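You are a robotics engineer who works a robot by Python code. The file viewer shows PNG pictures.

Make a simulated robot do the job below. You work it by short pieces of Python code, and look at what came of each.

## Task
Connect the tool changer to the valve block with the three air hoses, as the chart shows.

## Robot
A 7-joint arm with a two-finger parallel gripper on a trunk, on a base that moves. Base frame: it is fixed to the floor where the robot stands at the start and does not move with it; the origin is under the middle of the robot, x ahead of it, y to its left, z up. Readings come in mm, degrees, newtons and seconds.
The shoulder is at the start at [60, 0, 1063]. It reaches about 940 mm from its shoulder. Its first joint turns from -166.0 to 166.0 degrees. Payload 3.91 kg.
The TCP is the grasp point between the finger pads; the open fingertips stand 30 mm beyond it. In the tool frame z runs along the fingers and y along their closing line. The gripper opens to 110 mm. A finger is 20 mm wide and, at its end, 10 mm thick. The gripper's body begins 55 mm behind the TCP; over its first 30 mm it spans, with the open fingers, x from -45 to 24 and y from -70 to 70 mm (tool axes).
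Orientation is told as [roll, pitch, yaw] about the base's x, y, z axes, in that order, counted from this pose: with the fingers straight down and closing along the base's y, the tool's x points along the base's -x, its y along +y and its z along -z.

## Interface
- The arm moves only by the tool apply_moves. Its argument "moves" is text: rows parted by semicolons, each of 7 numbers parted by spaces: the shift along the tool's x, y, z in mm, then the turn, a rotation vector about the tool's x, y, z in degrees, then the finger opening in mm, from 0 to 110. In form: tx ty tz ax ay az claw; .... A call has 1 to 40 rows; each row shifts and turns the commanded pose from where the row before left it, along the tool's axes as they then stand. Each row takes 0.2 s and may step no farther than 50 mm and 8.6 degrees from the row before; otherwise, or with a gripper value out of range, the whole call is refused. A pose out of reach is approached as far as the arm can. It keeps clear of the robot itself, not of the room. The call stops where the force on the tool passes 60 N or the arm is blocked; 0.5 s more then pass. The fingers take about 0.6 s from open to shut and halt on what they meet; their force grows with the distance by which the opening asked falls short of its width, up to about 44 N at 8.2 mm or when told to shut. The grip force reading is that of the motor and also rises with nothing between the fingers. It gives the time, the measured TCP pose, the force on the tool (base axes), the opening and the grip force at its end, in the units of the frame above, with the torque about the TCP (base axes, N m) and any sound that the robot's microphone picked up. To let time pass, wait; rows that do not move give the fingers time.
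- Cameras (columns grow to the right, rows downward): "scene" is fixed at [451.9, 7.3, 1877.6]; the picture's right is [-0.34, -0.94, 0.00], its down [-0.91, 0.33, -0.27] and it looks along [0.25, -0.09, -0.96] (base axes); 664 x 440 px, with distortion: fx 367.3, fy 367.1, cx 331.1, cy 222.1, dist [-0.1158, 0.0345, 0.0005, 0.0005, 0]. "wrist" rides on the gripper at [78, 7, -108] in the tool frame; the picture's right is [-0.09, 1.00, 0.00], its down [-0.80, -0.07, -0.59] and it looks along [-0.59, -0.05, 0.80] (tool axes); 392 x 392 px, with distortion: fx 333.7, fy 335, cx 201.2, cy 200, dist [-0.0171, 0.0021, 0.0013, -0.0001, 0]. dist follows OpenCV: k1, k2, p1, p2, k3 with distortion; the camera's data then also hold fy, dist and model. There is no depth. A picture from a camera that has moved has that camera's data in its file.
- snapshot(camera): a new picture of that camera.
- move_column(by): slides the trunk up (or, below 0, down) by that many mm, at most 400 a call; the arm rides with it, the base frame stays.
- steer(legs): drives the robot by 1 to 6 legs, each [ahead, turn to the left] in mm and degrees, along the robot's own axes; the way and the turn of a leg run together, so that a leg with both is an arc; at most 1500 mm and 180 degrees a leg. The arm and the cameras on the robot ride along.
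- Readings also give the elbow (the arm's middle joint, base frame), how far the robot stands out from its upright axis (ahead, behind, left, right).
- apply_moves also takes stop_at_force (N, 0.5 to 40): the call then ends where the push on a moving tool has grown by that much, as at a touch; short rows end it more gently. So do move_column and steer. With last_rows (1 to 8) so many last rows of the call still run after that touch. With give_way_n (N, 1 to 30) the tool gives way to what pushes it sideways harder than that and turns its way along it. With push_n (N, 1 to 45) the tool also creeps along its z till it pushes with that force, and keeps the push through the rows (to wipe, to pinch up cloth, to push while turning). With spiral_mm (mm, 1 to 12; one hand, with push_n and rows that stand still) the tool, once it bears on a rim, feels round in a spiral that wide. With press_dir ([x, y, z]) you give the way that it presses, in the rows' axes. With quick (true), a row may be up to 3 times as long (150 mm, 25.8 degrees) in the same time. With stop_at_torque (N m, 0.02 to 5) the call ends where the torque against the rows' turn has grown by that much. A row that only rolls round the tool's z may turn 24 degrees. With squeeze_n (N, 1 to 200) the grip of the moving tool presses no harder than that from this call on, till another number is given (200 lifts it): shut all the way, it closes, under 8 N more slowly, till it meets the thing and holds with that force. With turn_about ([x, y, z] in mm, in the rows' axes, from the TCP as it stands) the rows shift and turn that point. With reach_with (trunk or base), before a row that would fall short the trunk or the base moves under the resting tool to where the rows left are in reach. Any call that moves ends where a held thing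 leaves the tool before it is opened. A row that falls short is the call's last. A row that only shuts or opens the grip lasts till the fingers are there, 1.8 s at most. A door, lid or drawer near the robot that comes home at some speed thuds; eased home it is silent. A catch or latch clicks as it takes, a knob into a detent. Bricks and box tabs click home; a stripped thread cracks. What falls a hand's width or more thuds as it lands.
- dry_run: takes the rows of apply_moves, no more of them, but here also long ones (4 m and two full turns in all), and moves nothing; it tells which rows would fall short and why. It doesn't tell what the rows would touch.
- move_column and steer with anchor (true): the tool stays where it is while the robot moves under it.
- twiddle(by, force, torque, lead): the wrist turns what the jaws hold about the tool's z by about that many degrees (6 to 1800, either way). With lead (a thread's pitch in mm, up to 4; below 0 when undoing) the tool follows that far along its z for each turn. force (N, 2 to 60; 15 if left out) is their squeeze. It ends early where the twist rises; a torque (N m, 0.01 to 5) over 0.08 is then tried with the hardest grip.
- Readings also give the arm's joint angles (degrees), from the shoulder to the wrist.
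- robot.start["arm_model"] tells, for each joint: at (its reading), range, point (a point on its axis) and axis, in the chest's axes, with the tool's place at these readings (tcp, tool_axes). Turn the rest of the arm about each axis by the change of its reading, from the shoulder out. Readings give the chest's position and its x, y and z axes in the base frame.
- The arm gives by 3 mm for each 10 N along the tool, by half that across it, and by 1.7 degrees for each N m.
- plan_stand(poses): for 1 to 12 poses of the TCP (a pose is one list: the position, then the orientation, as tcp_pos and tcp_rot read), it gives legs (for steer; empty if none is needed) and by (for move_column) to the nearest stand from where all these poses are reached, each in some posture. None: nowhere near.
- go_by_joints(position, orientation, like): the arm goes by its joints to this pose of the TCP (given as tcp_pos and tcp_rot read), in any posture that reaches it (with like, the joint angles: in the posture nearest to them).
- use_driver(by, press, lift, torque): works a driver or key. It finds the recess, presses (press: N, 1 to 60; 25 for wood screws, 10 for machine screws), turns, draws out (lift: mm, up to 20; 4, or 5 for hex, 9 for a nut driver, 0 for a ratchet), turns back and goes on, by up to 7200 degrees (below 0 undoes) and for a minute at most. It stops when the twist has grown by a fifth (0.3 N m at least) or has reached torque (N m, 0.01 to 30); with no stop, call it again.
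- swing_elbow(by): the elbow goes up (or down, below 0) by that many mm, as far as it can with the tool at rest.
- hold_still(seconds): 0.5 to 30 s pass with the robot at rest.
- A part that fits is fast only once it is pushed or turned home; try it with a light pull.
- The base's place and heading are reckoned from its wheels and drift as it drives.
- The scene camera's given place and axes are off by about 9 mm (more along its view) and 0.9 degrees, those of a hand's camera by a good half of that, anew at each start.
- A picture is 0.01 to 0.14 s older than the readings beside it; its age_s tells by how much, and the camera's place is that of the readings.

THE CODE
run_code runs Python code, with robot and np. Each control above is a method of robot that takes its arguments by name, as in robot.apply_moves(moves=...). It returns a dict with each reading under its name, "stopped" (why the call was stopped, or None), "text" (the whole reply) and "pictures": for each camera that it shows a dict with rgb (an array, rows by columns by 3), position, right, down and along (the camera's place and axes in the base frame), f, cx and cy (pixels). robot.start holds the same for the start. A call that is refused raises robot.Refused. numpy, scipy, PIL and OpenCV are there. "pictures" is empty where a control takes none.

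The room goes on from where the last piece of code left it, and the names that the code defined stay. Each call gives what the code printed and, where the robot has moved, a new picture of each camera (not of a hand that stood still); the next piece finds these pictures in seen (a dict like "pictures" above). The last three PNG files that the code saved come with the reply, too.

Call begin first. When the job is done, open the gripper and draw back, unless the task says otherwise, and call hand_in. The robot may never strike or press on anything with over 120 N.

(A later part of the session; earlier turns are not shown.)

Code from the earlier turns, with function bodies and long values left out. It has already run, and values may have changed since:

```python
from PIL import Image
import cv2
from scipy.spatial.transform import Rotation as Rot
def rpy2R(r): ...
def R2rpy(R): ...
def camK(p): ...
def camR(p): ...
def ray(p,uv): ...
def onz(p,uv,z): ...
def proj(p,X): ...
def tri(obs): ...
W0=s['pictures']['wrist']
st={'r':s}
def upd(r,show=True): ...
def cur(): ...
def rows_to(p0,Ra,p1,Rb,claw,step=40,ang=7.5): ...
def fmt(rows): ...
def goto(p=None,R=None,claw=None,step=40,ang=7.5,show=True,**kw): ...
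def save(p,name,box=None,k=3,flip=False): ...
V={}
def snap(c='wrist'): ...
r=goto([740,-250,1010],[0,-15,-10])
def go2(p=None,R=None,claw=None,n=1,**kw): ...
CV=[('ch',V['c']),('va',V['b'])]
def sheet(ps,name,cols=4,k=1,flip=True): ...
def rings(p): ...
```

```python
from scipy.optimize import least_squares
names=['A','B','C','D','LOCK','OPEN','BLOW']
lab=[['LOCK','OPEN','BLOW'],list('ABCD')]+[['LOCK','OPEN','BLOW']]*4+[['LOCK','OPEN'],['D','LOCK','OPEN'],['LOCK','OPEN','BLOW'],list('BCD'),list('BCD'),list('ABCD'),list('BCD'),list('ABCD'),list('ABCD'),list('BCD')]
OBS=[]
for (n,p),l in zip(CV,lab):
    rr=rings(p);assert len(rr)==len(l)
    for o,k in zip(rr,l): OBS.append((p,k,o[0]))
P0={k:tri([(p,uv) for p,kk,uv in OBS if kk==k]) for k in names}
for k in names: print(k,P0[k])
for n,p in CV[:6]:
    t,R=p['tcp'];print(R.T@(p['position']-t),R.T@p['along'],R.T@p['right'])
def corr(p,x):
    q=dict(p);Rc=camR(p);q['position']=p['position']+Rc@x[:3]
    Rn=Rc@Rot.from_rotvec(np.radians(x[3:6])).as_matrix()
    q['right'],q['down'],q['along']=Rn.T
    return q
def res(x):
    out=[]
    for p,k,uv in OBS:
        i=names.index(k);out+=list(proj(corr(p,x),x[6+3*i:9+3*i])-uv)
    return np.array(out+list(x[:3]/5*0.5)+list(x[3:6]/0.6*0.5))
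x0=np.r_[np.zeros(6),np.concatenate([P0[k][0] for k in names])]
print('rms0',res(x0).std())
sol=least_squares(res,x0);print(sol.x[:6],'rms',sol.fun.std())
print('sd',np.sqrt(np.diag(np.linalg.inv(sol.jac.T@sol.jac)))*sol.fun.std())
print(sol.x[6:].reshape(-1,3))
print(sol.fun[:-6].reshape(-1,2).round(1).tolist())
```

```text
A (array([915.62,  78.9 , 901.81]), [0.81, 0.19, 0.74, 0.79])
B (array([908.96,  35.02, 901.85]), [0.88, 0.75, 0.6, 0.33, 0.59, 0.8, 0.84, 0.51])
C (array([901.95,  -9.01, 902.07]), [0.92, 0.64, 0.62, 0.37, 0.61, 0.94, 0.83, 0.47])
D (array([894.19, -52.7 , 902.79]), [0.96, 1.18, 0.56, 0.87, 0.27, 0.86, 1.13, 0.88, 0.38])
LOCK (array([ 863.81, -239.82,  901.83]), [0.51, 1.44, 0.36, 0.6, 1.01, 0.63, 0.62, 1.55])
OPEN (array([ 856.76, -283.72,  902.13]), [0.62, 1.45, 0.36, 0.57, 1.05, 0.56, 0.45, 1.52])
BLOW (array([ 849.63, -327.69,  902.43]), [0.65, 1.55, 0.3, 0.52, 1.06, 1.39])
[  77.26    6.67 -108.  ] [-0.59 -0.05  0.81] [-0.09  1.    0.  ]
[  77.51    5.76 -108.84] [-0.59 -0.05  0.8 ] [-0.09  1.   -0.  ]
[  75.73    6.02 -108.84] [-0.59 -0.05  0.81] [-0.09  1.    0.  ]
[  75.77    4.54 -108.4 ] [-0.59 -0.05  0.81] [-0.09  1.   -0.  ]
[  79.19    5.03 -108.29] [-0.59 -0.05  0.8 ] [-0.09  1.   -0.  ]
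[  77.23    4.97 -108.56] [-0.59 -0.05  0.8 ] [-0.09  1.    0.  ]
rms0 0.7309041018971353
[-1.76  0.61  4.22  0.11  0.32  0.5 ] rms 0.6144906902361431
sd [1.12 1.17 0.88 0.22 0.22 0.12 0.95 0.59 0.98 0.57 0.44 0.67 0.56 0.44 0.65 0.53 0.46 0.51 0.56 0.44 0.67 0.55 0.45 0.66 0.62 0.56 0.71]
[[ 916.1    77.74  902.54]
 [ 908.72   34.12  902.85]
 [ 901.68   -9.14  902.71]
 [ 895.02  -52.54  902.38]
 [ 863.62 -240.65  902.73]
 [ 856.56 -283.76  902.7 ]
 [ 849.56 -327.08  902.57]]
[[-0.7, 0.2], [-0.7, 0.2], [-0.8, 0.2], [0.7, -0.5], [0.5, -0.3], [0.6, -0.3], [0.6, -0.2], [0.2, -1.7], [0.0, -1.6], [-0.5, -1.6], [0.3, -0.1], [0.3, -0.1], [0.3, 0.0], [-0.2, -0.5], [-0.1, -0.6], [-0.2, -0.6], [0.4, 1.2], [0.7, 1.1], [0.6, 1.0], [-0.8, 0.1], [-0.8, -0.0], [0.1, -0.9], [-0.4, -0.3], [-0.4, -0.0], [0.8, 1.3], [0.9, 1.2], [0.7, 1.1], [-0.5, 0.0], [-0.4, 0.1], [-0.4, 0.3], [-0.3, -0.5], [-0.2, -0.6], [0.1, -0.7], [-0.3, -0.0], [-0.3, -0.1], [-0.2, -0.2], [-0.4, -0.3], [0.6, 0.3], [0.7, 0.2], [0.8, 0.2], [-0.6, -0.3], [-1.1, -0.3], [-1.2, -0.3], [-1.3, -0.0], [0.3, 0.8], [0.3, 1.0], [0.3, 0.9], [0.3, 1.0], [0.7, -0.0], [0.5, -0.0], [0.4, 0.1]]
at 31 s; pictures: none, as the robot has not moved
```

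```python
def chk():
    r=robot.snapshot(camera='wrist');p=r['pictures']['wrist']
    print([k for k in r if k not in('pictures','text')][:4], r.get('time'), r.get('tcp_pos'), r.get('tcp_rot'), p['position'],p['along'].round(4).tolist())
    if 'tcp_pos' in r:
        R=rpy2R(r['tcp_rot']);print('   ',R.T@(p['position']-np.array(r['tcp_pos'])))
chk()
upd(robot.hold_still(seconds=0.5));chk()
goto([790,-30,1000],[0,-15,-10]);chk()
upd(robot.hold_still(seconds=0.5));chk()
upd(robot.hold_still(seconds=0.5));chk()
upd(robot.apply_moves(moves='0 0 0 0 0 0 110'));chk()
upd(robot.apply_moves(moves='0 2 0 0 0 0 110'));chk()
upd(robot.apply_moves(moves='0 -2 0 0 0 0 110'));chk()
```

```text
['stopped', 'taken'] None None None [ 701.9   79.7 1067.1] [0.7402, -0.4561, -0.4939]
t 31.6 pos [799.3, 21.0, 999.4] rot [-19.5, -20.1, -10.0] F [-0.3, -0.5, 0.0] T [0.0, 0.03, -0.02] w 109.9 gf 0.1 stop None []
['stopped', 'taken'] None None None [ 701.7   79.5 1067.1] [0.7407, -0.4548, -0.4943]
t 32.6 pos [789.2, -29.6, 1000.3] rot [0.0, -14.8, -9.9] F [0.6, 0.0, 0.2] T [-0.03, 0.01, 0.02] w 109.9 gf 0.2 stop None []
['stopped', 'taken'] None None None [ 689.    -6.3 1085.4] [0.7569, -0.1845, -0.627]
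t 33.1 pos [789.5, -29.6, 1000.5] rot [0.0, -14.8, -9.8] F [0.1, 0.7, 0.4] T [0.0, -0.02, 0.0] w 109.9 gf 0.0 stop None []
['stopped', 'taken'] None None None [ 689.3   -6.1 1085.5] [0.7568, -0.1859, -0.6267]
t 33.6 pos [789.5, -29.6, 1000.5] rot [0.0, -14.8, -9.8] F [0.4, -0.1, 0.4] T [0.0, 0.0, -0.03] w 109.9 gf 0.2 stop None []
['stopped', 'taken'] None None None [ 690.2   -6.8 1086.1] [0.757, -0.1864, -0.6263]
t 33.8 pos [789.5, -29.6, 1000.5] rot [0.0, -14.8, -9.9] F [-1.0, -1.2, -0.1] T [0.05, -0.01, -0.02] w 109.9 gf 0.0 stop None []
['stopped', 'taken'] None None None [ 690.2   -6.8 1086.1] [0.7569, -0.1865, -0.6263]
t 34.3 pos [789.0, -29.2, 1001.7] rot [0.0, -14.8, -9.9] F [-1.1, 0.0, 0.4] T [0.03, -0.02, 0.0] w 109.9 gf 0.0 stop None []
['stopped', 'taken'] None None None [ 690.4   -5.1 1086.6] [0.757, -0.1871, -0.6262]
t 34.9 pos [789.0, -29.6, 1000.1] rot [0.0, -14.8, -9.8] F [0.1, -0.5, -0.7] T [0.01, 0.02, 0.0] w 109.9 gf 0.0 stop None []
['stopped', 'taken'] None None None [ 689.5   -5.9 1085.9] [0.757, -0.1872, -0.626]
at 35 s; pictures: scene, wrist
```

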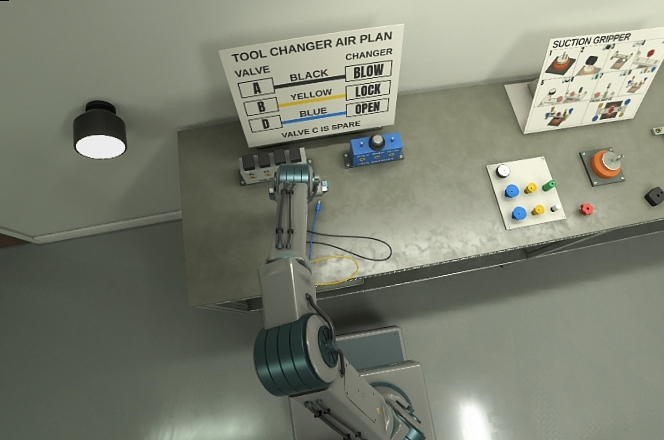

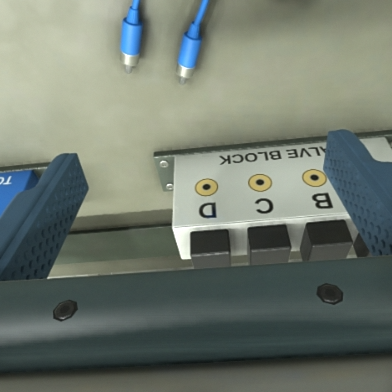

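```python
XC=sol.x[:6].copy();PORT={k:sol.x[6+3*i:9+3*i].copy() for i,k in enumerate(names)}
ps=[];rs=[]
for n,p in CV:
    t,R=p['tcp'];q=corr(p,XC);ps.append(R.T@(q['position']-t));rs.append(R.T@camR(q))
Cp=np.mean(ps,0);CR=Rot.from_matrix(np.array(rs)).mean().as_matrix();print(Cp,np.std(ps,0));print(CR.T.round(4).tolist())
def toolcam():
    q={k:W0[k] for k in('f','fy','cx','cy','dist')};q['position']=Cp;q['right'],q['down'],q['along']=CR.T;return q
TC=toolcam()
def draw(p,pts,name,box=None,k=4,flip=False,cam=None,col=(255,0,0)):
    im=p['rgb'];x0,y0,x1,y1=box or (0,0,im.shape[1],im.shape[0])
    im=cv2.resize(im[y0:y1,x0:x1],None,fx=k,fy=k,interpolation=cv2.INTER_CUBIC).copy()
    for u,v in pts: cv2.drawMarker(im,(int(round((u-x0+.5)*k-.5)),int(round((v-y0+.5)*k-.5))),col,cv2.MARKER_CROSS,9,1)
    # ticks
    for u in range((x0//10+1)*10,x1,10):
        X=int((u-x0+.5)*k);cv2.line(im,(X,0),(X,6),(255,0,255),1)
        if u%20==0: cv2.putText(im,str(u),(X-12,18),0,0.4,(255,0,255),1)
    for v in range((y0//10+1)*10,y1,10):
        Y=int((v-y0+.5)*k);cv2.line(im,(0,Y),(6,Y),(255,0,255),1)
        if v%20==0: cv2.putText(im,str(v),(8,Y+4),0,0.4,(255,0,255),1)
    if name: Image.fromarray(im).save(name)
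    return im
def fpts(w): return proj(TC,[[x,y*w/2,z] for x in(-10,10) for y in(-1,1) for z in(30,20,10,0,-10,-20)])
p=snap();draw(p,fpts(110),'a.png',box=(0,100,392,300),k=4);FO=p
goto(claw=14);r=upd(robot.hold_still(seconds=0.5));p=snap();draw(p,fpts(r['grip_width']),'b.png',box=(120,110,280,290),k=6);F14=p
```

```text
[  74.89    3.49 -105.28] [1.07 0.72 0.5 ]
[[-0.0916, 0.9957, -0.0098], [-0.8014, -0.0796, -0.5928], [-0.591, -0.0465, 0.8053]]
t 36.0 pos [789.2, -30.0, 1000.0] rot [0.0, -14.7, -9.8] F [-0.3, -0.1, -0.6] T [-0.02, 0.04, 0.0] w 13.8 gf 0.1 stop None []
t 36.5 pos [789.2, -30.0, 999.9] rot [0.0, -14.7, -9.8] F [-0.5, -0.7, 0.0] T [-0.01, -0.02, 0.0] w 13.8 gf 0.1 stop None []
at 37 s; pictures: scene, wrist, a.png, b.png
```

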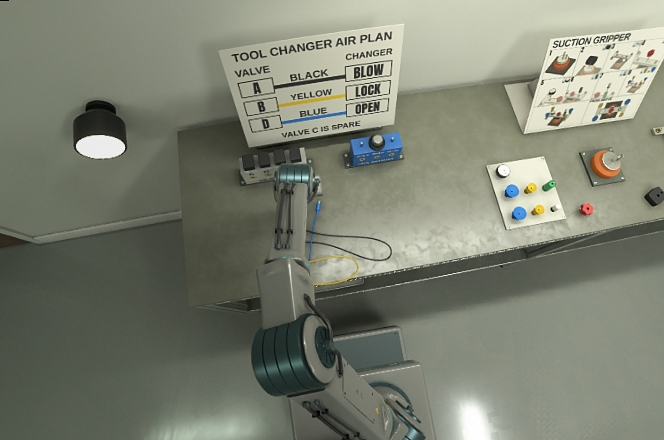

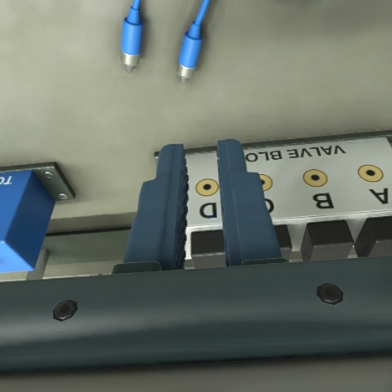

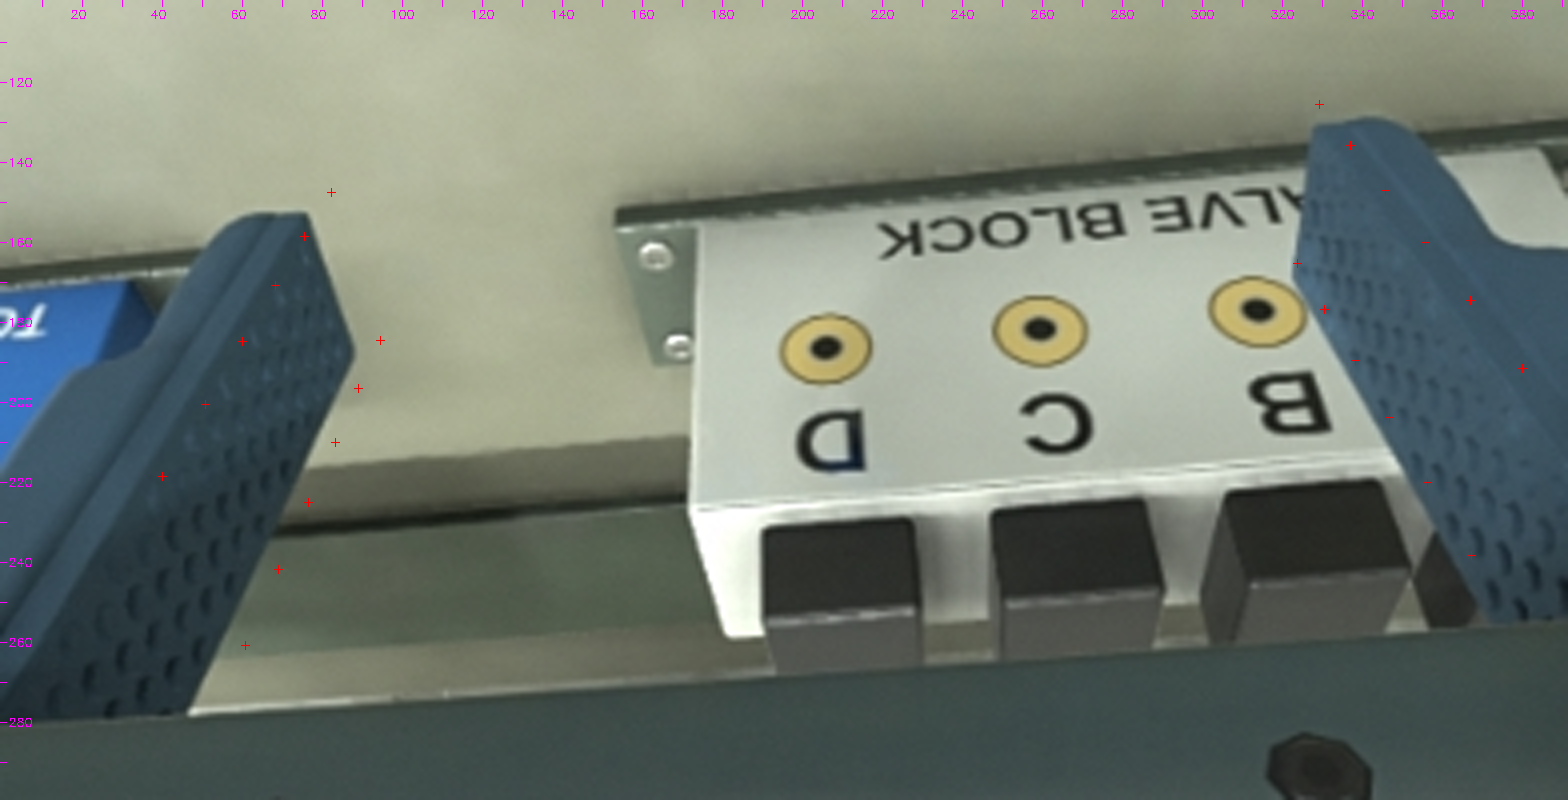

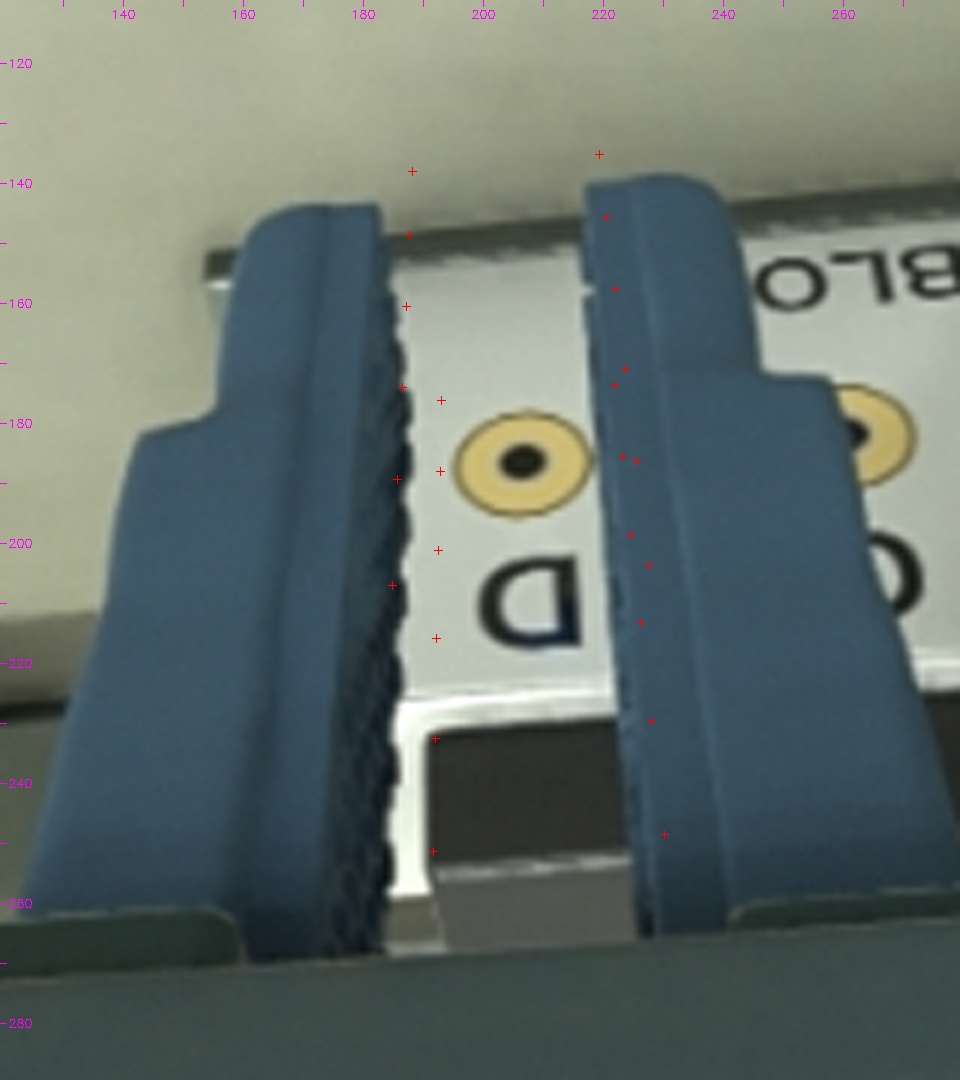

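```python
ps=[];rs=[]
for n,p in CV:
    t,R=p['tcp'];ps.append(R.T@(p['position']-t));rs.append(R.T@camR(p))
Cp=np.mean(ps,0);CR=Rot.from_matrix(np.array(rs)).mean().as_matrix();TC0=toolcam();print(Cp)
FOBS=[(1,-1,109.9,(76,153)),(1,1,109.9,(328,131)),(1,-1,13.8,(182.5,143.5)),(1,1,13.8,(217,140.3)),(-1,-1,109.9,(88,187.5)),(-1,1,109.9,(323,168))]
def res2(x):
    out=list(res(x[:27]));hw,zt,d=x[27:30];q=corr(TC0,x)
    for sx,sy,w,uv in FOBS: out+=list(1.5*(proj(q,[sx*hw,sy*(w/2+d),zt])-uv))
    return np.array(out)
sol2=least_squares(res2,np.r_[sol.x,10,30,0]);print(sol2.x[:6],sol2.x[27:],sol2.fun.std(),sol2.fun[-12:]/1.5)
XC=sol2.x[:6].copy();PORT={k:sol2.x[6+3*i:9+3*i].copy() for i,k in enumerate(names)};TC=corr(TC0,XC);print(TC['position'])
for k in names: print(k,PORT[k])
d=PORT['A']-PORT['BLOW'];print('yaw',np.degrees(np.arctan2(-d[0],d[1])))
def snapc():
    return corr(snap(),XC)
goto([780,-50,950],[0,-15,-20],claw=60);B1=snapc()
goto([790,-50,950],[0,15,-20]);B2=snapc()
draw(B1,[],'a.png',box=(100,40,300,280),k=5);draw(B2,[],'b.png',box=(100,80,300,280),k=5)
```

```text
[  77.73    5.51 -108.31]
[ 1.37  0.46  3.51  0.13 -0.14  0.45] [ 9.31 26.98  0.69] 0.6129350642150153 [ 0.09  0.14  0.21 -0.25 -0.1   0.   -0.13  0.14  0.27 -0.04  0.13 -0.03]
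[  75.16    6.66 -105.76]
A [916.22  78.68 902.21]
B [908.87  35.18 902.6 ]
C [901.79  -8.16 902.47]
D [895.24 -51.81 902.03]
LOCK [ 863.79 -239.57  902.45]
OPEN [ 856.7  -282.79  902.43]
BLOW [ 849.6  -326.25  902.34]
yaw -9.342497561361714
t 37.6 pos [780.1, -49.2, 950.7] rot [-0.1, -15.2, -20.0] F [-0.1, -0.9, -0.2] T [-0.02, 0.04, 0.02] w 59.7 gf 0.0 stop None []
t 39.0 pos [789.8, -51.7, 950.0] rot [0.3, 15.0, -20.2] F [-0.1, -0.3, 0.9] T [0.02, -0.05, -0.01] w 59.7 gf 0.1 stop None []
at 39 s; pictures: scene, wrist, a.png, b.png
```

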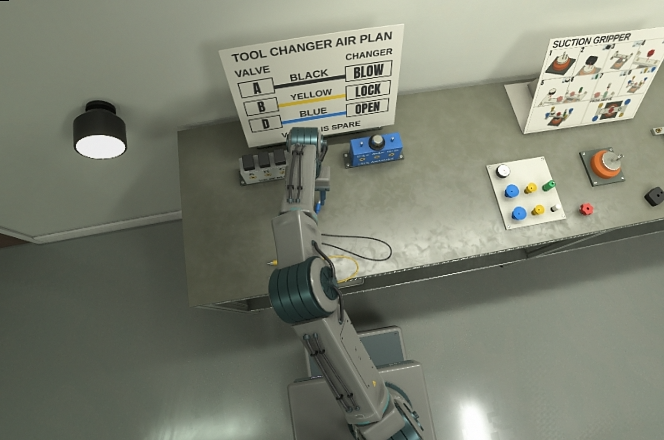

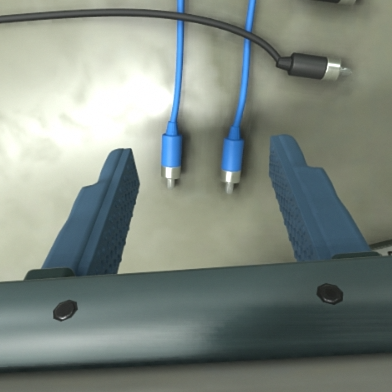

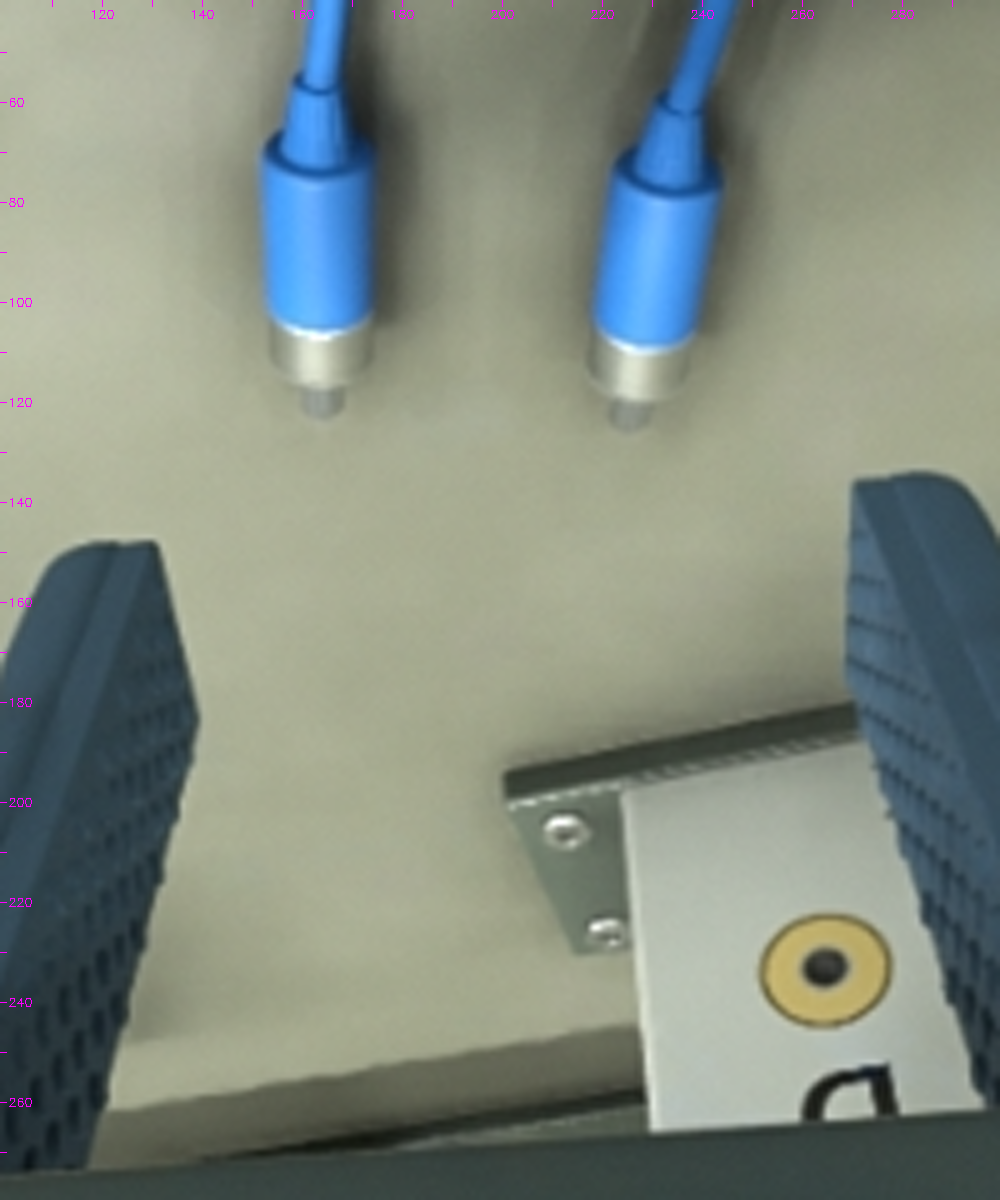

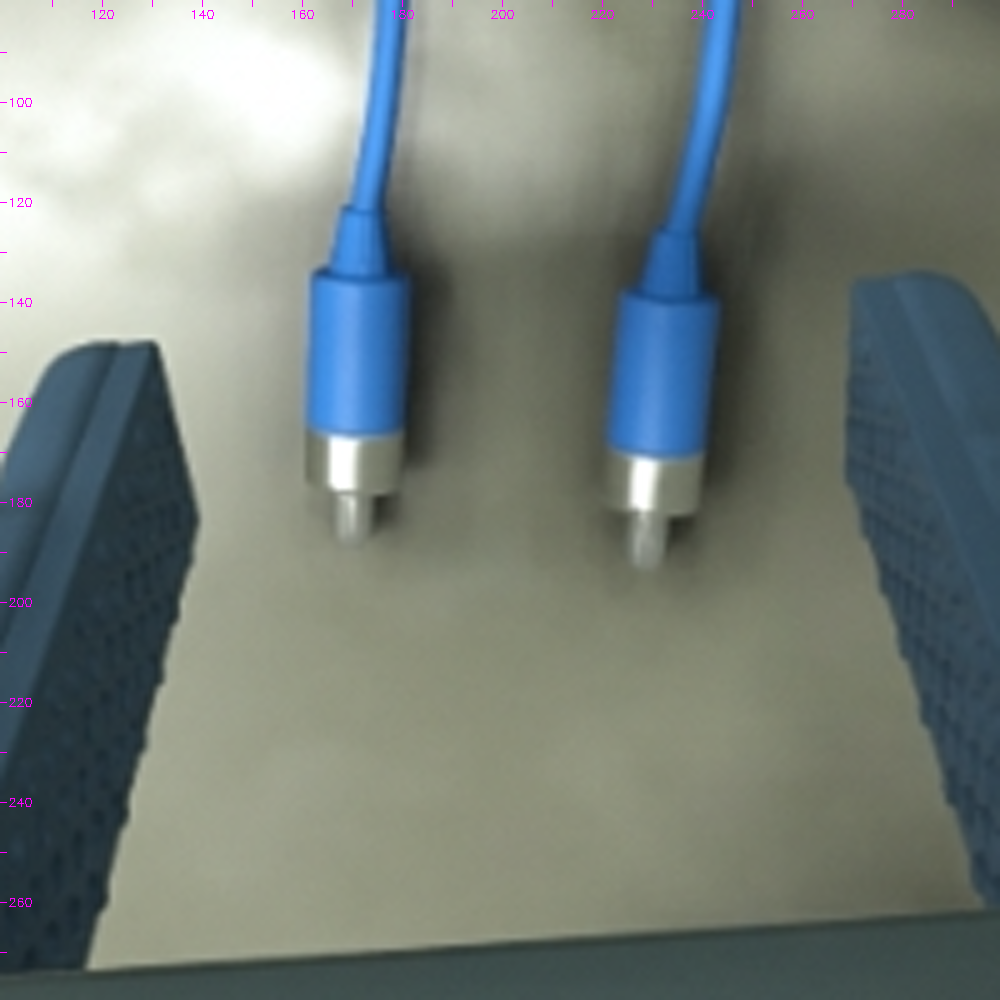

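```python
for nm,a,b in [('R rear',(163.2,70),(171.5,134)),('R coll',(163.6,112),(170,176.3)),('R tip',(163.8,121),(169.8,188)),('L rear',(233.2,74.2),(233.2,138.3)),('L coll',(226.8,114.8),(229.7,181)),('L tip',(225.3,123.3),(228.7,192.5))]:
    print(nm,tri([(B1,a),(B2,b)]))
X,_=tri([(B1,(233.2,74.2)),(B2,(233.2,138.3))])
print('dia',np.linalg.norm(onz(B2,(223.2,138),X[2])-onz(B2,(243.2,139),X[2])),'pin',np.linalg.norm(onz(B2,(225.3,187),X[2])-onz(B2,(232.6,187.3),X[2])))
def onplane(p,uv,P,n):
    o,d=ray(p,uv);return o+d*((P-o)@n)/(d@n)
YAW=-9.35;U=np.array([np.cos(np.radians(YAW)),np.sin(np.radians(YAW)),0]);Vv=np.array([-U[1],U[0],0]);Z=np.array([0,0,1.])
print('hole',np.linalg.norm(onplane(B1,(260,233),PORT['D'],U)-onplane(B1,(268.7,232.5),PORT['D'],U)),'ring',np.linalg.norm(onplane(B1,(251,234),PORT['D'],U)-onplane(B1,(277.3,232.5),PORT['D'],U)))
for k in names: print(k,PORT[k]@U,PORT[k]@Vv,PORT[k][2])
print('plate corner',onplane(B1,(200,194),PORT['D']-3*U,U))
draw(B2,[],'a.png',box=(260,40,370,100),k=10)
```

```text
R rear (array([774.57, -67.83, 856.83]), [0.02, 0.02])
R coll (array([799.3 , -81.83, 857.5 ]), [0.07, 0.07])
R tip (array([807.42, -86.57, 854.56]), [0.07, 0.07])
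L rear (array([794.1 , -32.84, 857.6 ]), [0.05, 0.05])
L coll (array([819.85, -46.84, 856.51]), [0.13, 0.13])
L tip (array([828.33, -51.1 , 853.21]), [0.09, 0.09])
dia 12.947969187295378 pin 4.981870439847589
hole 6.269853495426016 ring 18.94320878707862
A 891.2603491383346 226.4840952279883 902.2089500108397
B 891.0769427386031 182.36994094888675 902.601572901986
C 891.1384710457008 138.45700862078286 902.4714457476034
D 891.7590793334858 94.32413695982011 902.0314963394634
LOCK 891.2378338133508 -96.05436495898496 902.4521719263452
OPEN 891.2584715853716 -139.84864828362785 902.4338534316798
BLOW 891.3140843158117 -183.88898633375052 902.3372920414168
plate corner [884.77 -96.94 856.22]
at 39 s; pictures: a.png
```

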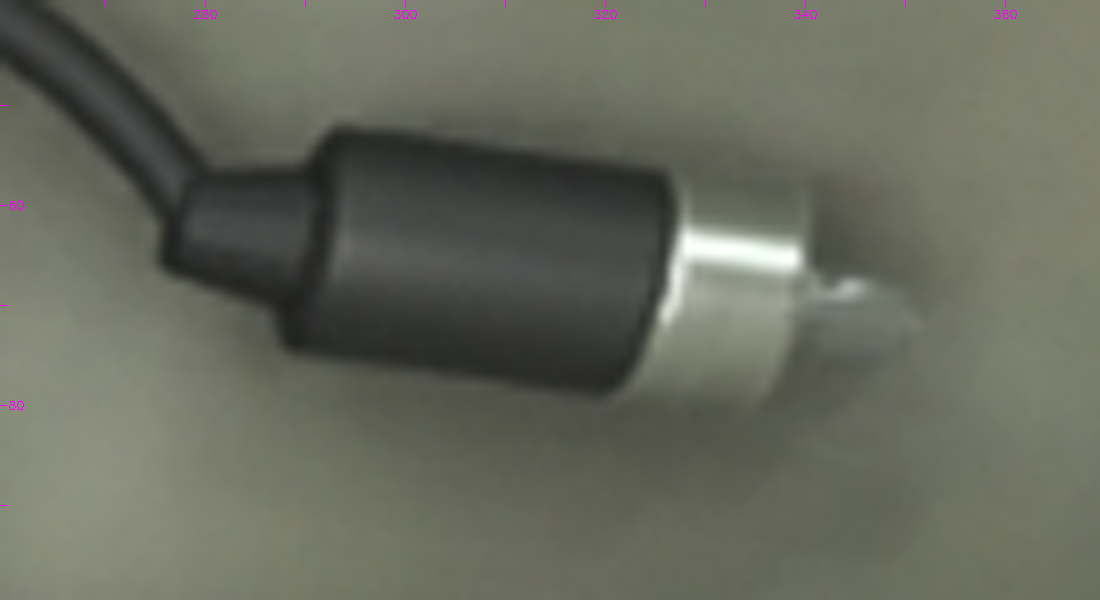

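```python
TILT=-10;ZG=26.0
def plugpts(rear,ax,r=6.5):
    side=np.cross(Z,ax);side/=np.linalg.norm(side)
    return np.array([rear+ax*l+side*s for l in(0,21,29) for s in(-r,r)]+[rear+ax*38])
def axis(yaw): return np.array([np.cos(np.radians(yaw)),np.sin(np.radians(yaw)),0])
def hover(rear,yaw,h=20,claw=32,s=13):
    R=rpy2R([0,TILT,yaw]);G=rear+s*axis(yaw)
    return go2(G-R@np.array([0,0,ZG])+h*Z,R,claw=claw)
rear=np.array([794.1,-32.84,857.3]);yaw=-28.5
hover(rear,yaw,h=22)
p=snapc();draw(p,proj(p,plugpts(rear,axis(yaw))),'a.png',box=(130,80,280,230),k=7);H1=p
```

```text
t 40.7 pos [802.1, -37.3, 903.0] rot [-0.1, -10.4, -28.6] F [-0.1, 0.0, 0.5] T [-0.01, 0.01, 0.0] w 32.0 gf 0.2 stop None []
at 41 s; pictures: scene, wrist, a.png
```

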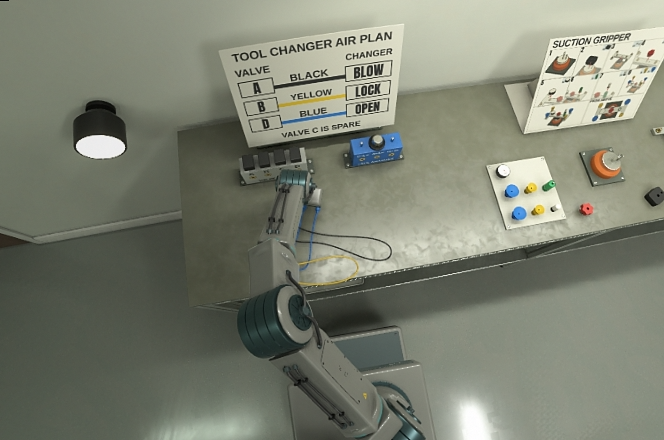

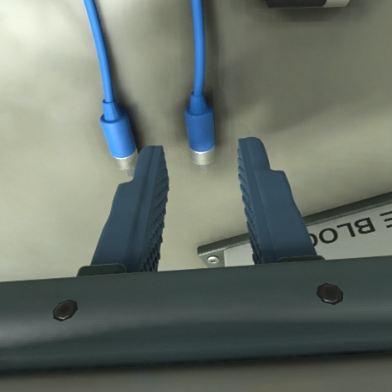

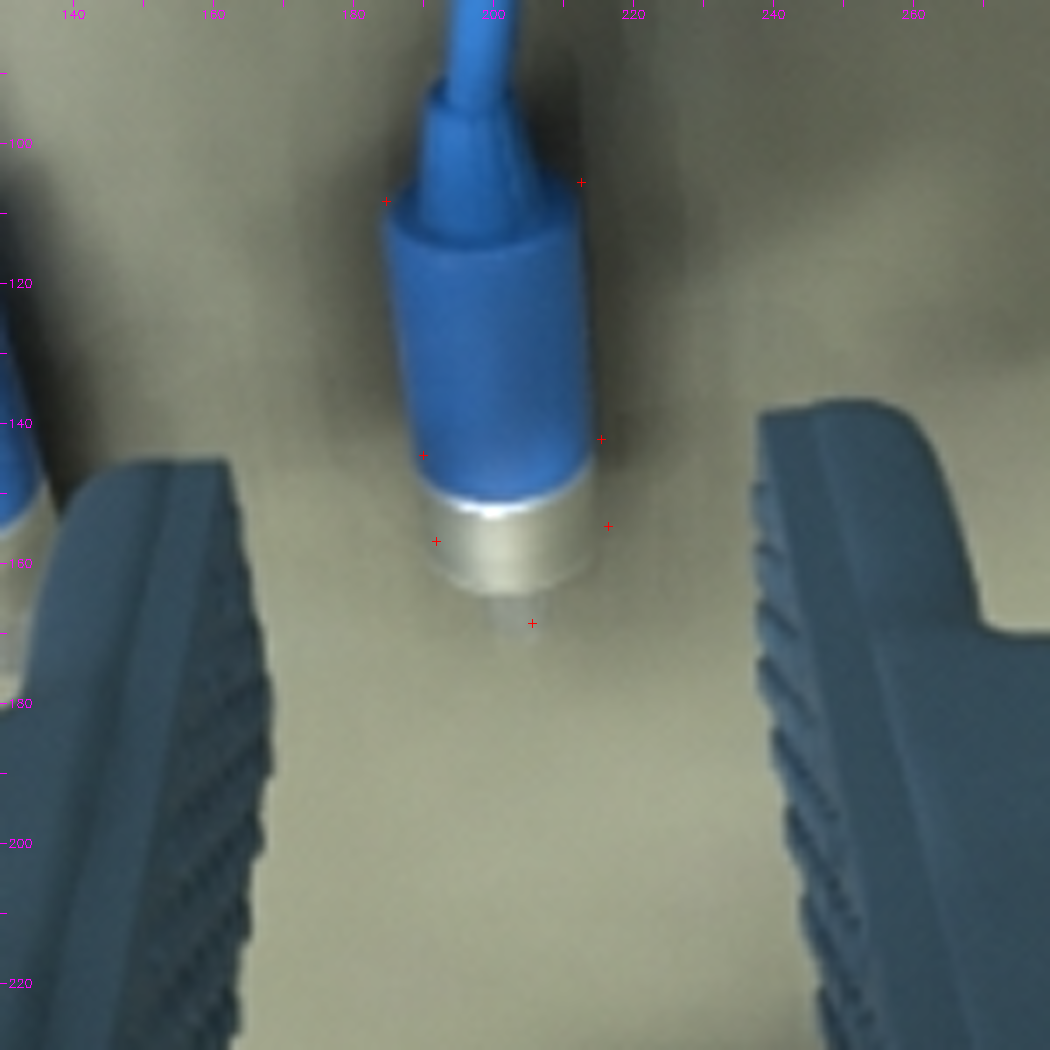

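```python
def rel(d,claw=None,step=40,extra=0,show=True,**kw):
    p0,R=cur();d=np.array(d,float)
    if claw is not None: st['claw']=claw
    n=max(1,int(np.ceil(np.linalg.norm(d)/step)))
    rows=[list(R.T@d/n)+[0,0,0,st['claw']]]*n+[[0,0,0,0,0,0,st['claw']]]*extra
    return upd(robot.apply_moves(moves=fmt(rows),**kw),show)
rel([0,0,-14],claw=28)
r=rel([0,0,-16],step=1,stop_at_force=3);print(r['text'])
p=snapc();draw(p,proj(p,plugpts(rear,axis(yaw))),'a.png',box=(130,100,280,250),k=7);H2=p
```

```text
t 41.3 pos [802.3, -37.0, 888.3] rot [-0.1, -10.3, -28.6] F [-0.9, 0.3, 0.0] T [0.0, -0.03, -0.01] w 27.9 gf 0.0 stop None []
t 43.8 pos [801.8, -37.4, 880.7] rot [-0.1, -10.4, -28.6] F [-0.1, 0.6, 0.0] T [0.01, 0.03, -0.01] w 27.8 gf 0.1 stop stopped in row 10: the force on the tool changed by as much as was asked; the commanded pose now lies on the row's line, as far along as the tool got []
time: 43.8
tcp_pos: [801.8, -37.4, 880.7]
tcp_rot: [-0.1, -10.4, -28.6]
ft_force: [-0.1, 0.6, 0.0]
wrist_torque: [0.01, 0.03, -0.01]
grip_width: 27.8
grip_force: 0.1
joint angles: [-37.0, 51.1, -37.7, 90.8, 36.4, 41.0, 4.3]
elbow: [497.8, 81.9, 1279.8]
joints allow a turn about the tool's z of: [190.0, -240.0]
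trunk travel left (down, up): [-508.0, 102.0]
robot x, y, heading: [141.3, -24.7, -10.2]
stands out: [685.0, 257.0, 258.0, 258.0]
chest position: [145.8, -26.8, 1063.1]
chest axes: [[0.9835, -0.1808, 0.0], [0.1808, 0.9835, -0.0001], [0.0001, 0.0001, 1.0]]
stopped in row 10: the force on the tool changed by as much as was asked; the commanded pose now lies on the row's line, as far along as the tool got
at 44 s; pictures: scene, wrist, a.png
```

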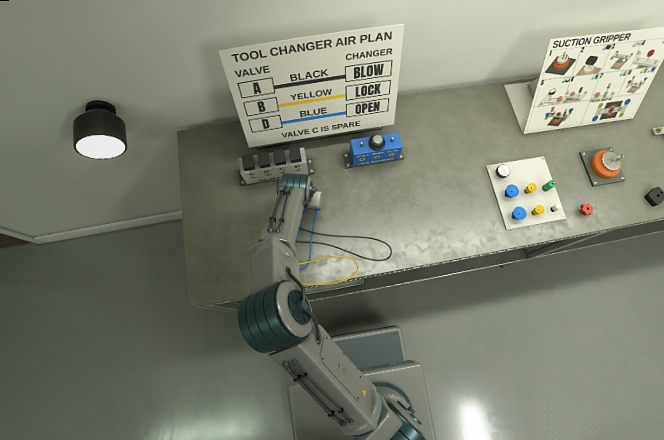

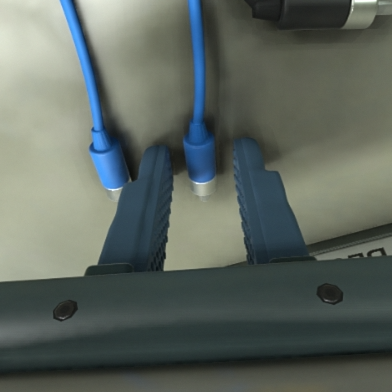

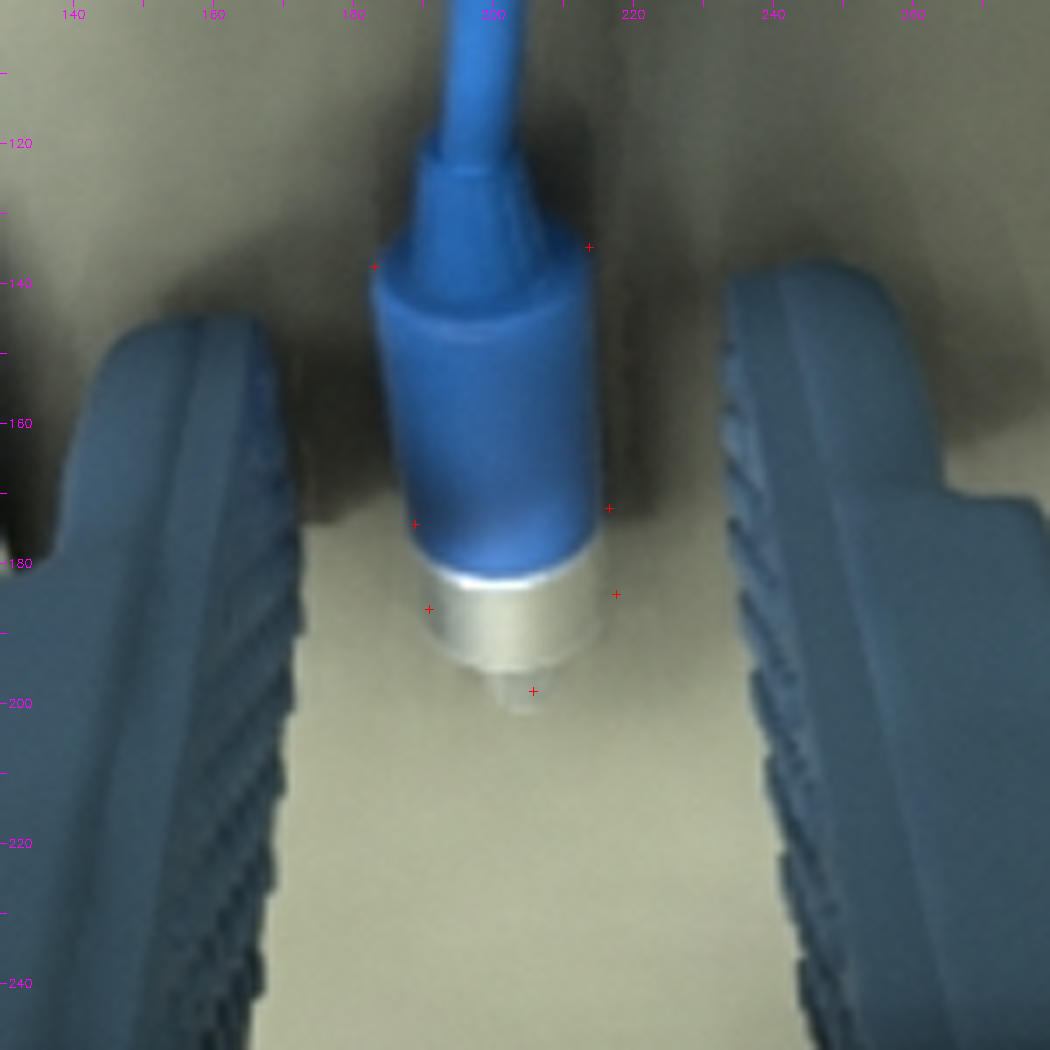

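```python
rel([0,0,0.7])
rel([0,0,0],claw=15)
r=rel([0,0,0],claw=0,extra=2)
G1=snapc()
rel([0,0,20],step=10,extra=2);G2=snapc()
def toolplug(xr,zc,pitch=0,y=0,yawd=0):
    # plug in tool frame: rear centre, axis
    a=np.radians(-TILT+pitch);ax=np.array([-np.cos(a),np.sin(np.radians(yawd)),np.sin(a)]);ax/=np.linalg.norm(ax)
    return np.array([0,y,zc])-ax*xr,ax
t,R=G1['tcp'];print('plug in tool',R.T@(rear-t),R.T@axis(yaw))
im=np.hstack([draw(G1,[],None,box=(160,100,245,230),k=8),draw(G2,[],None,box=(160,100,245,230),k=8)]);Image.fromarray(im).save('a.png')
```

```text
t 44.3 pos [802.2, -37.0, 882.8] rot [-0.1, -10.3, -28.6] F [-0.3, -0.8, 0.7] T [0.02, 0.01, -0.02] w 27.9 gf 0.1 stop None []
t 44.9 pos [802.3, -36.7, 882.8] rot [-0.1, -10.4, -28.6] F [-1.5, -0.4, -0.1] T [-0.02, 0.02, 0.02] w 14.9 gf 0.2 stop None []
t 45.9 pos [802.4, -36.7, 882.8] rot [-0.2, -10.4, -28.6] F [-0.8, -0.5, 0.8] T [0.01, 0.0, -0.01] w 11.7 gf 43.9 stop None []
t 46.9 pos [803.3, -37.2, 902.3] rot [-0.1, -10.4, -28.6] F [-0.2, -0.8, -0.7] T [0.02, -0.01, 0.01] w 11.7 gf 44.6 stop None []
plug in tool [13.59 -0.5  23.43] [-0.98  0.    0.18]
at 47 s; pictures: scene, wrist, a.png
```

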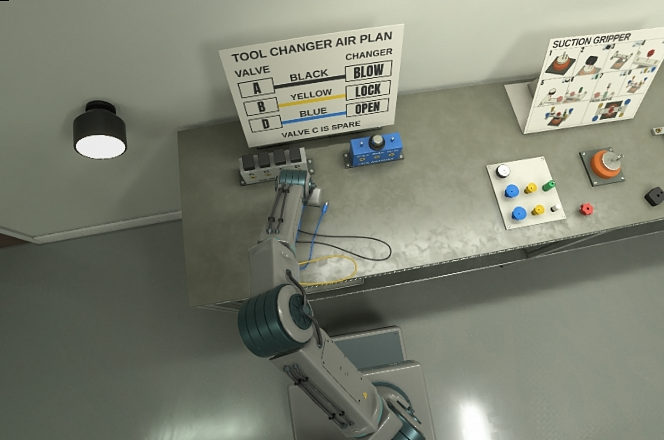

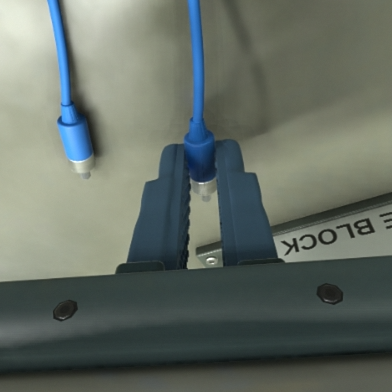

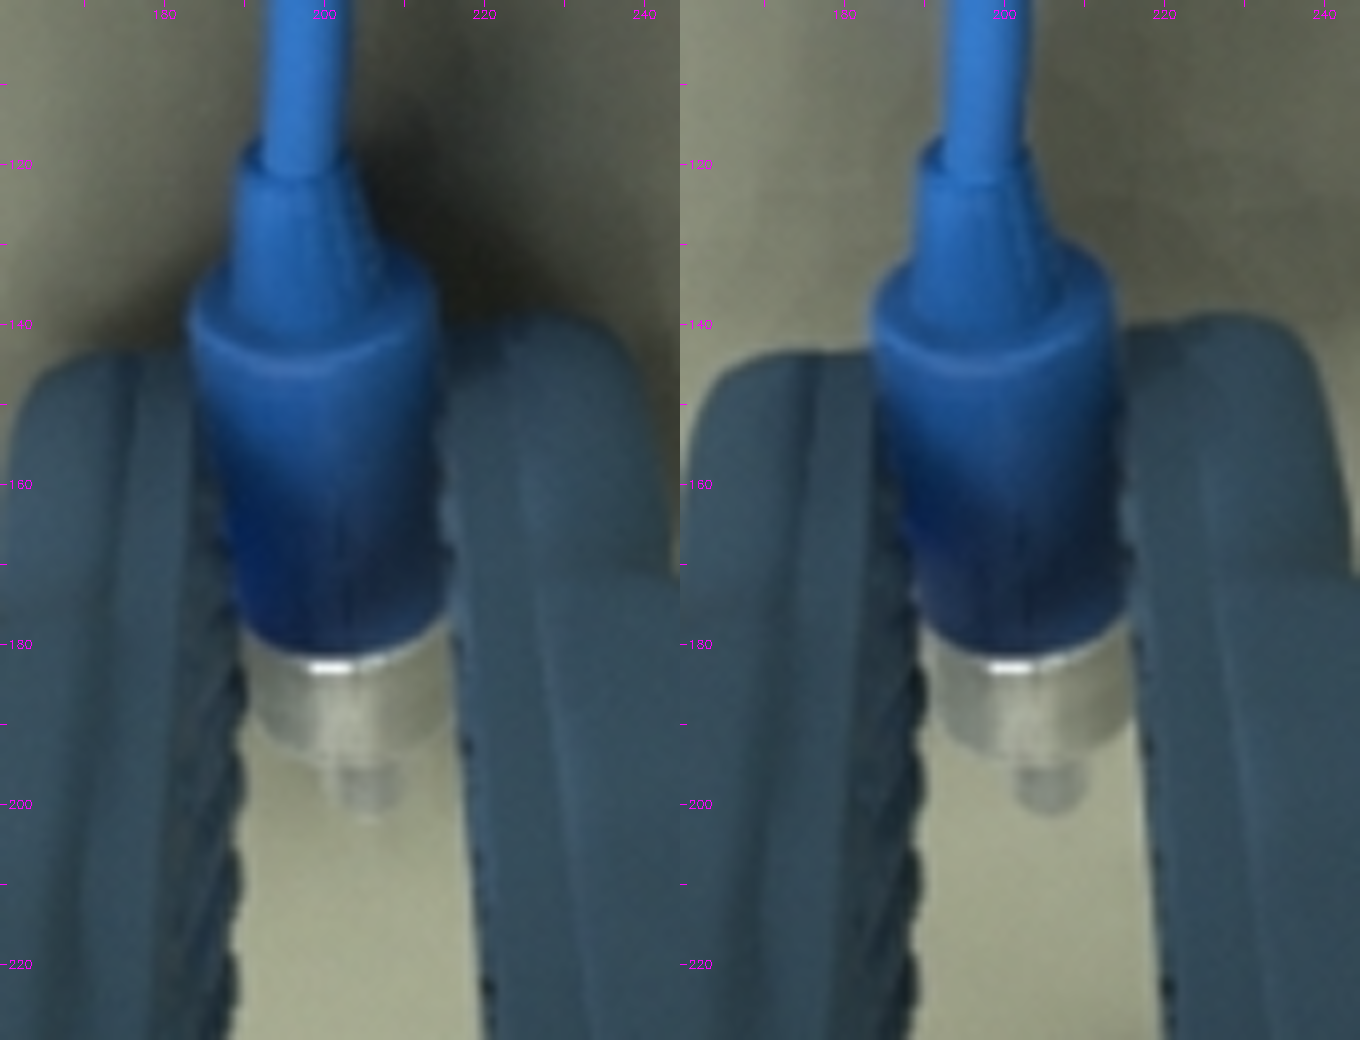

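```python
def tip_from_px(uv,zt):
    return onplane(TC,uv,np.array([0,0,zt]),Z)
AX=np.array([-np.cos(np.radians(10.4)),0,np.sin(np.radians(10.4))])
def tip_on_axis(uv,rear_t,ax):
    n=np.cross(ax,[0,1,0]);return onplane(TC,uv,np.array(rear_t,float),n)
TIP=tip_on_axis((205.7,200),[13.3,0,23.0],AX);print(TIP, proj(TC,[[13.3,0,23]]))
RIN=rpy2R([0,-10.4,YAW])
def pre(port,gap,tip=None,R=None,dz=0):
    tip=TIP if tip is None else tip;R=RIN if R is None else R
    return go2(PORT[port]-gap*U+dz*Z-R@tip,R,step=20,ang=5)
def hole(p,port,rad=9):
    uv=proj(p,PORT[port]);g=p['rgb'].astype(float)[...,:2].mean(2);yy,xx=np.indices(g.shape)
    for i in range(3):
        m=(xx-uv[0])**2+(yy-uv[1])**2<rad**2
        w=np.clip(110-g,0,None)*m
        if w.sum()==0: return None
        uv=np.array([(w*xx).sum()/w.sum(),(w*yy).sum()/w.sum()])
    return uv
def offs(p,port,uv=None):
    uv=hole(p,port) if uv is None else uv
    H=onplane(p,uv,PORT[port],U)
    Rw=camR(p)@camR(TC).T;tw=p['position']+Rw@(TIP-TC['position'])
    d=H-tw;print('hole px',uv,'pred',proj(p,PORT[port]),'hole-tip u,v,z',np.array([d@U,d@Vv,d[2]]),'axis',np.array([U,Vv,Z])@Rw@AX)
    return d,uv
rel([0,0,20])
pre('D',12)
p=snapc();d,uv=offs(p,'D');draw(p,[uv,proj(TC,TIP)],'a.png',box=(160,150,250,260),k=9)
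```

```text
[-24.46  -0.25  29.93] [198.65 137.69]
t 49.3 pos [803.5, -37.4, 920.6] rot [-0.2, -10.3, -28.3] F [0.0, -0.1, 0.0] T [0.01, 0.0, -0.01] w 11.7 gf 43.6 stop None []
t 51.3 pos [854.9, -46.7, 926.1] rot [0.1, -10.0, -9.8] F [-0.3, 0.1, -0.8] T [-0.01, 0.01, 0.02] w 11.7 gf 44.4 stop None []
hole px [212.1 216.2] pred [208.34 216.02] hole-tip u,v,z [11.38  2.3   1.24] axis [ 1.   -0.01 -0.01]
at 51 s; pictures: scene, wrist, a.png
```

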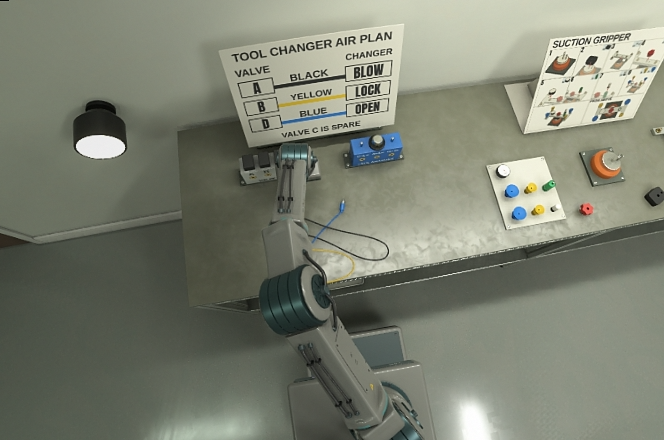

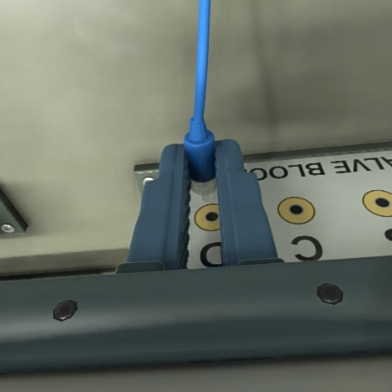

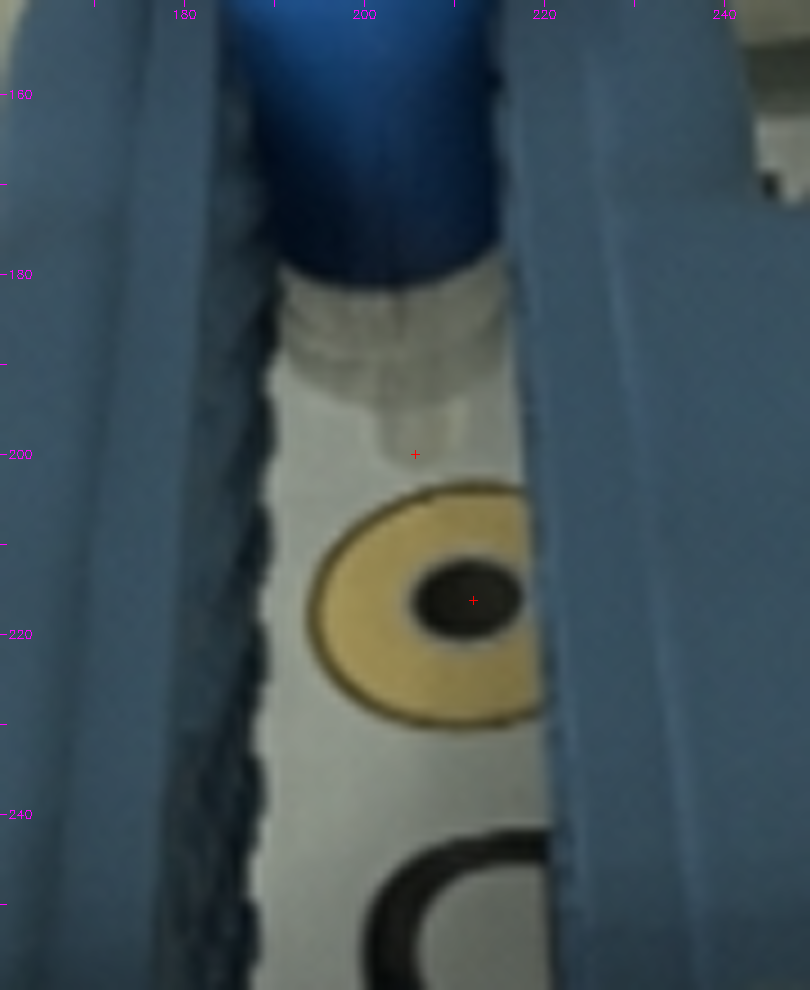

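```python
for k in names: PORT[k]=891.25*U+(PORT[k]@Vv)*Vv+902.4*Z
from scipy import ndimage as ndi
def hole(p,port,rad=12):
    uv=proj(p,PORT[port]);g=p['rgb'].astype(float)[...,1:].mean(2)*0.5+p['rgb'][...,1]*0.5;yy,xx=np.indices(g.shape)
    m=(xx-uv[0])**2+(yy-uv[1])**2<rad**2
    gs=ndi.gaussian_filter(g,2);i=np.argmin(np.where((xx-uv[0])**2+(yy-uv[1])**2<49,gs,999));y0,x0=np.unravel_index(i,g.shape)
    th=gs[y0,x0]+28
    L,n=ndi.label((g<th)&m);c=L==L[y0,x0]
    return np.array([xx[c].mean(),yy[c].mean()])
d,uv=offs(p,'D')
rel(d-5*U,extra=1)
p=snapc();d,uv=offs(p,'D');draw(p,[uv,proj(TC,TIP)],'a.png',box=(160,150,250,260),k=9)
```

```text
hole px [211.38 216.26] pred [208.28 215.92] hole-tip u,v,z [10.87  1.94  1.68] axis [ 1.   -0.01 -0.01]
t 52.0 pos [858.9, -43.8, 929.0] rot [0.1, -9.9, -9.8] F [-0.7, -0.4, -0.1] T [-0.01, -0.02, -0.02] w 11.7 gf 43.9 stop None []
hole px [205.88 208.88] pred [204.77 209.19] hole-tip u,v,z [ 6.47 -0.51  0.15] axis [ 1.   -0.01 -0.01]
at 52 s; pictures: scene, wrist, a.png
```

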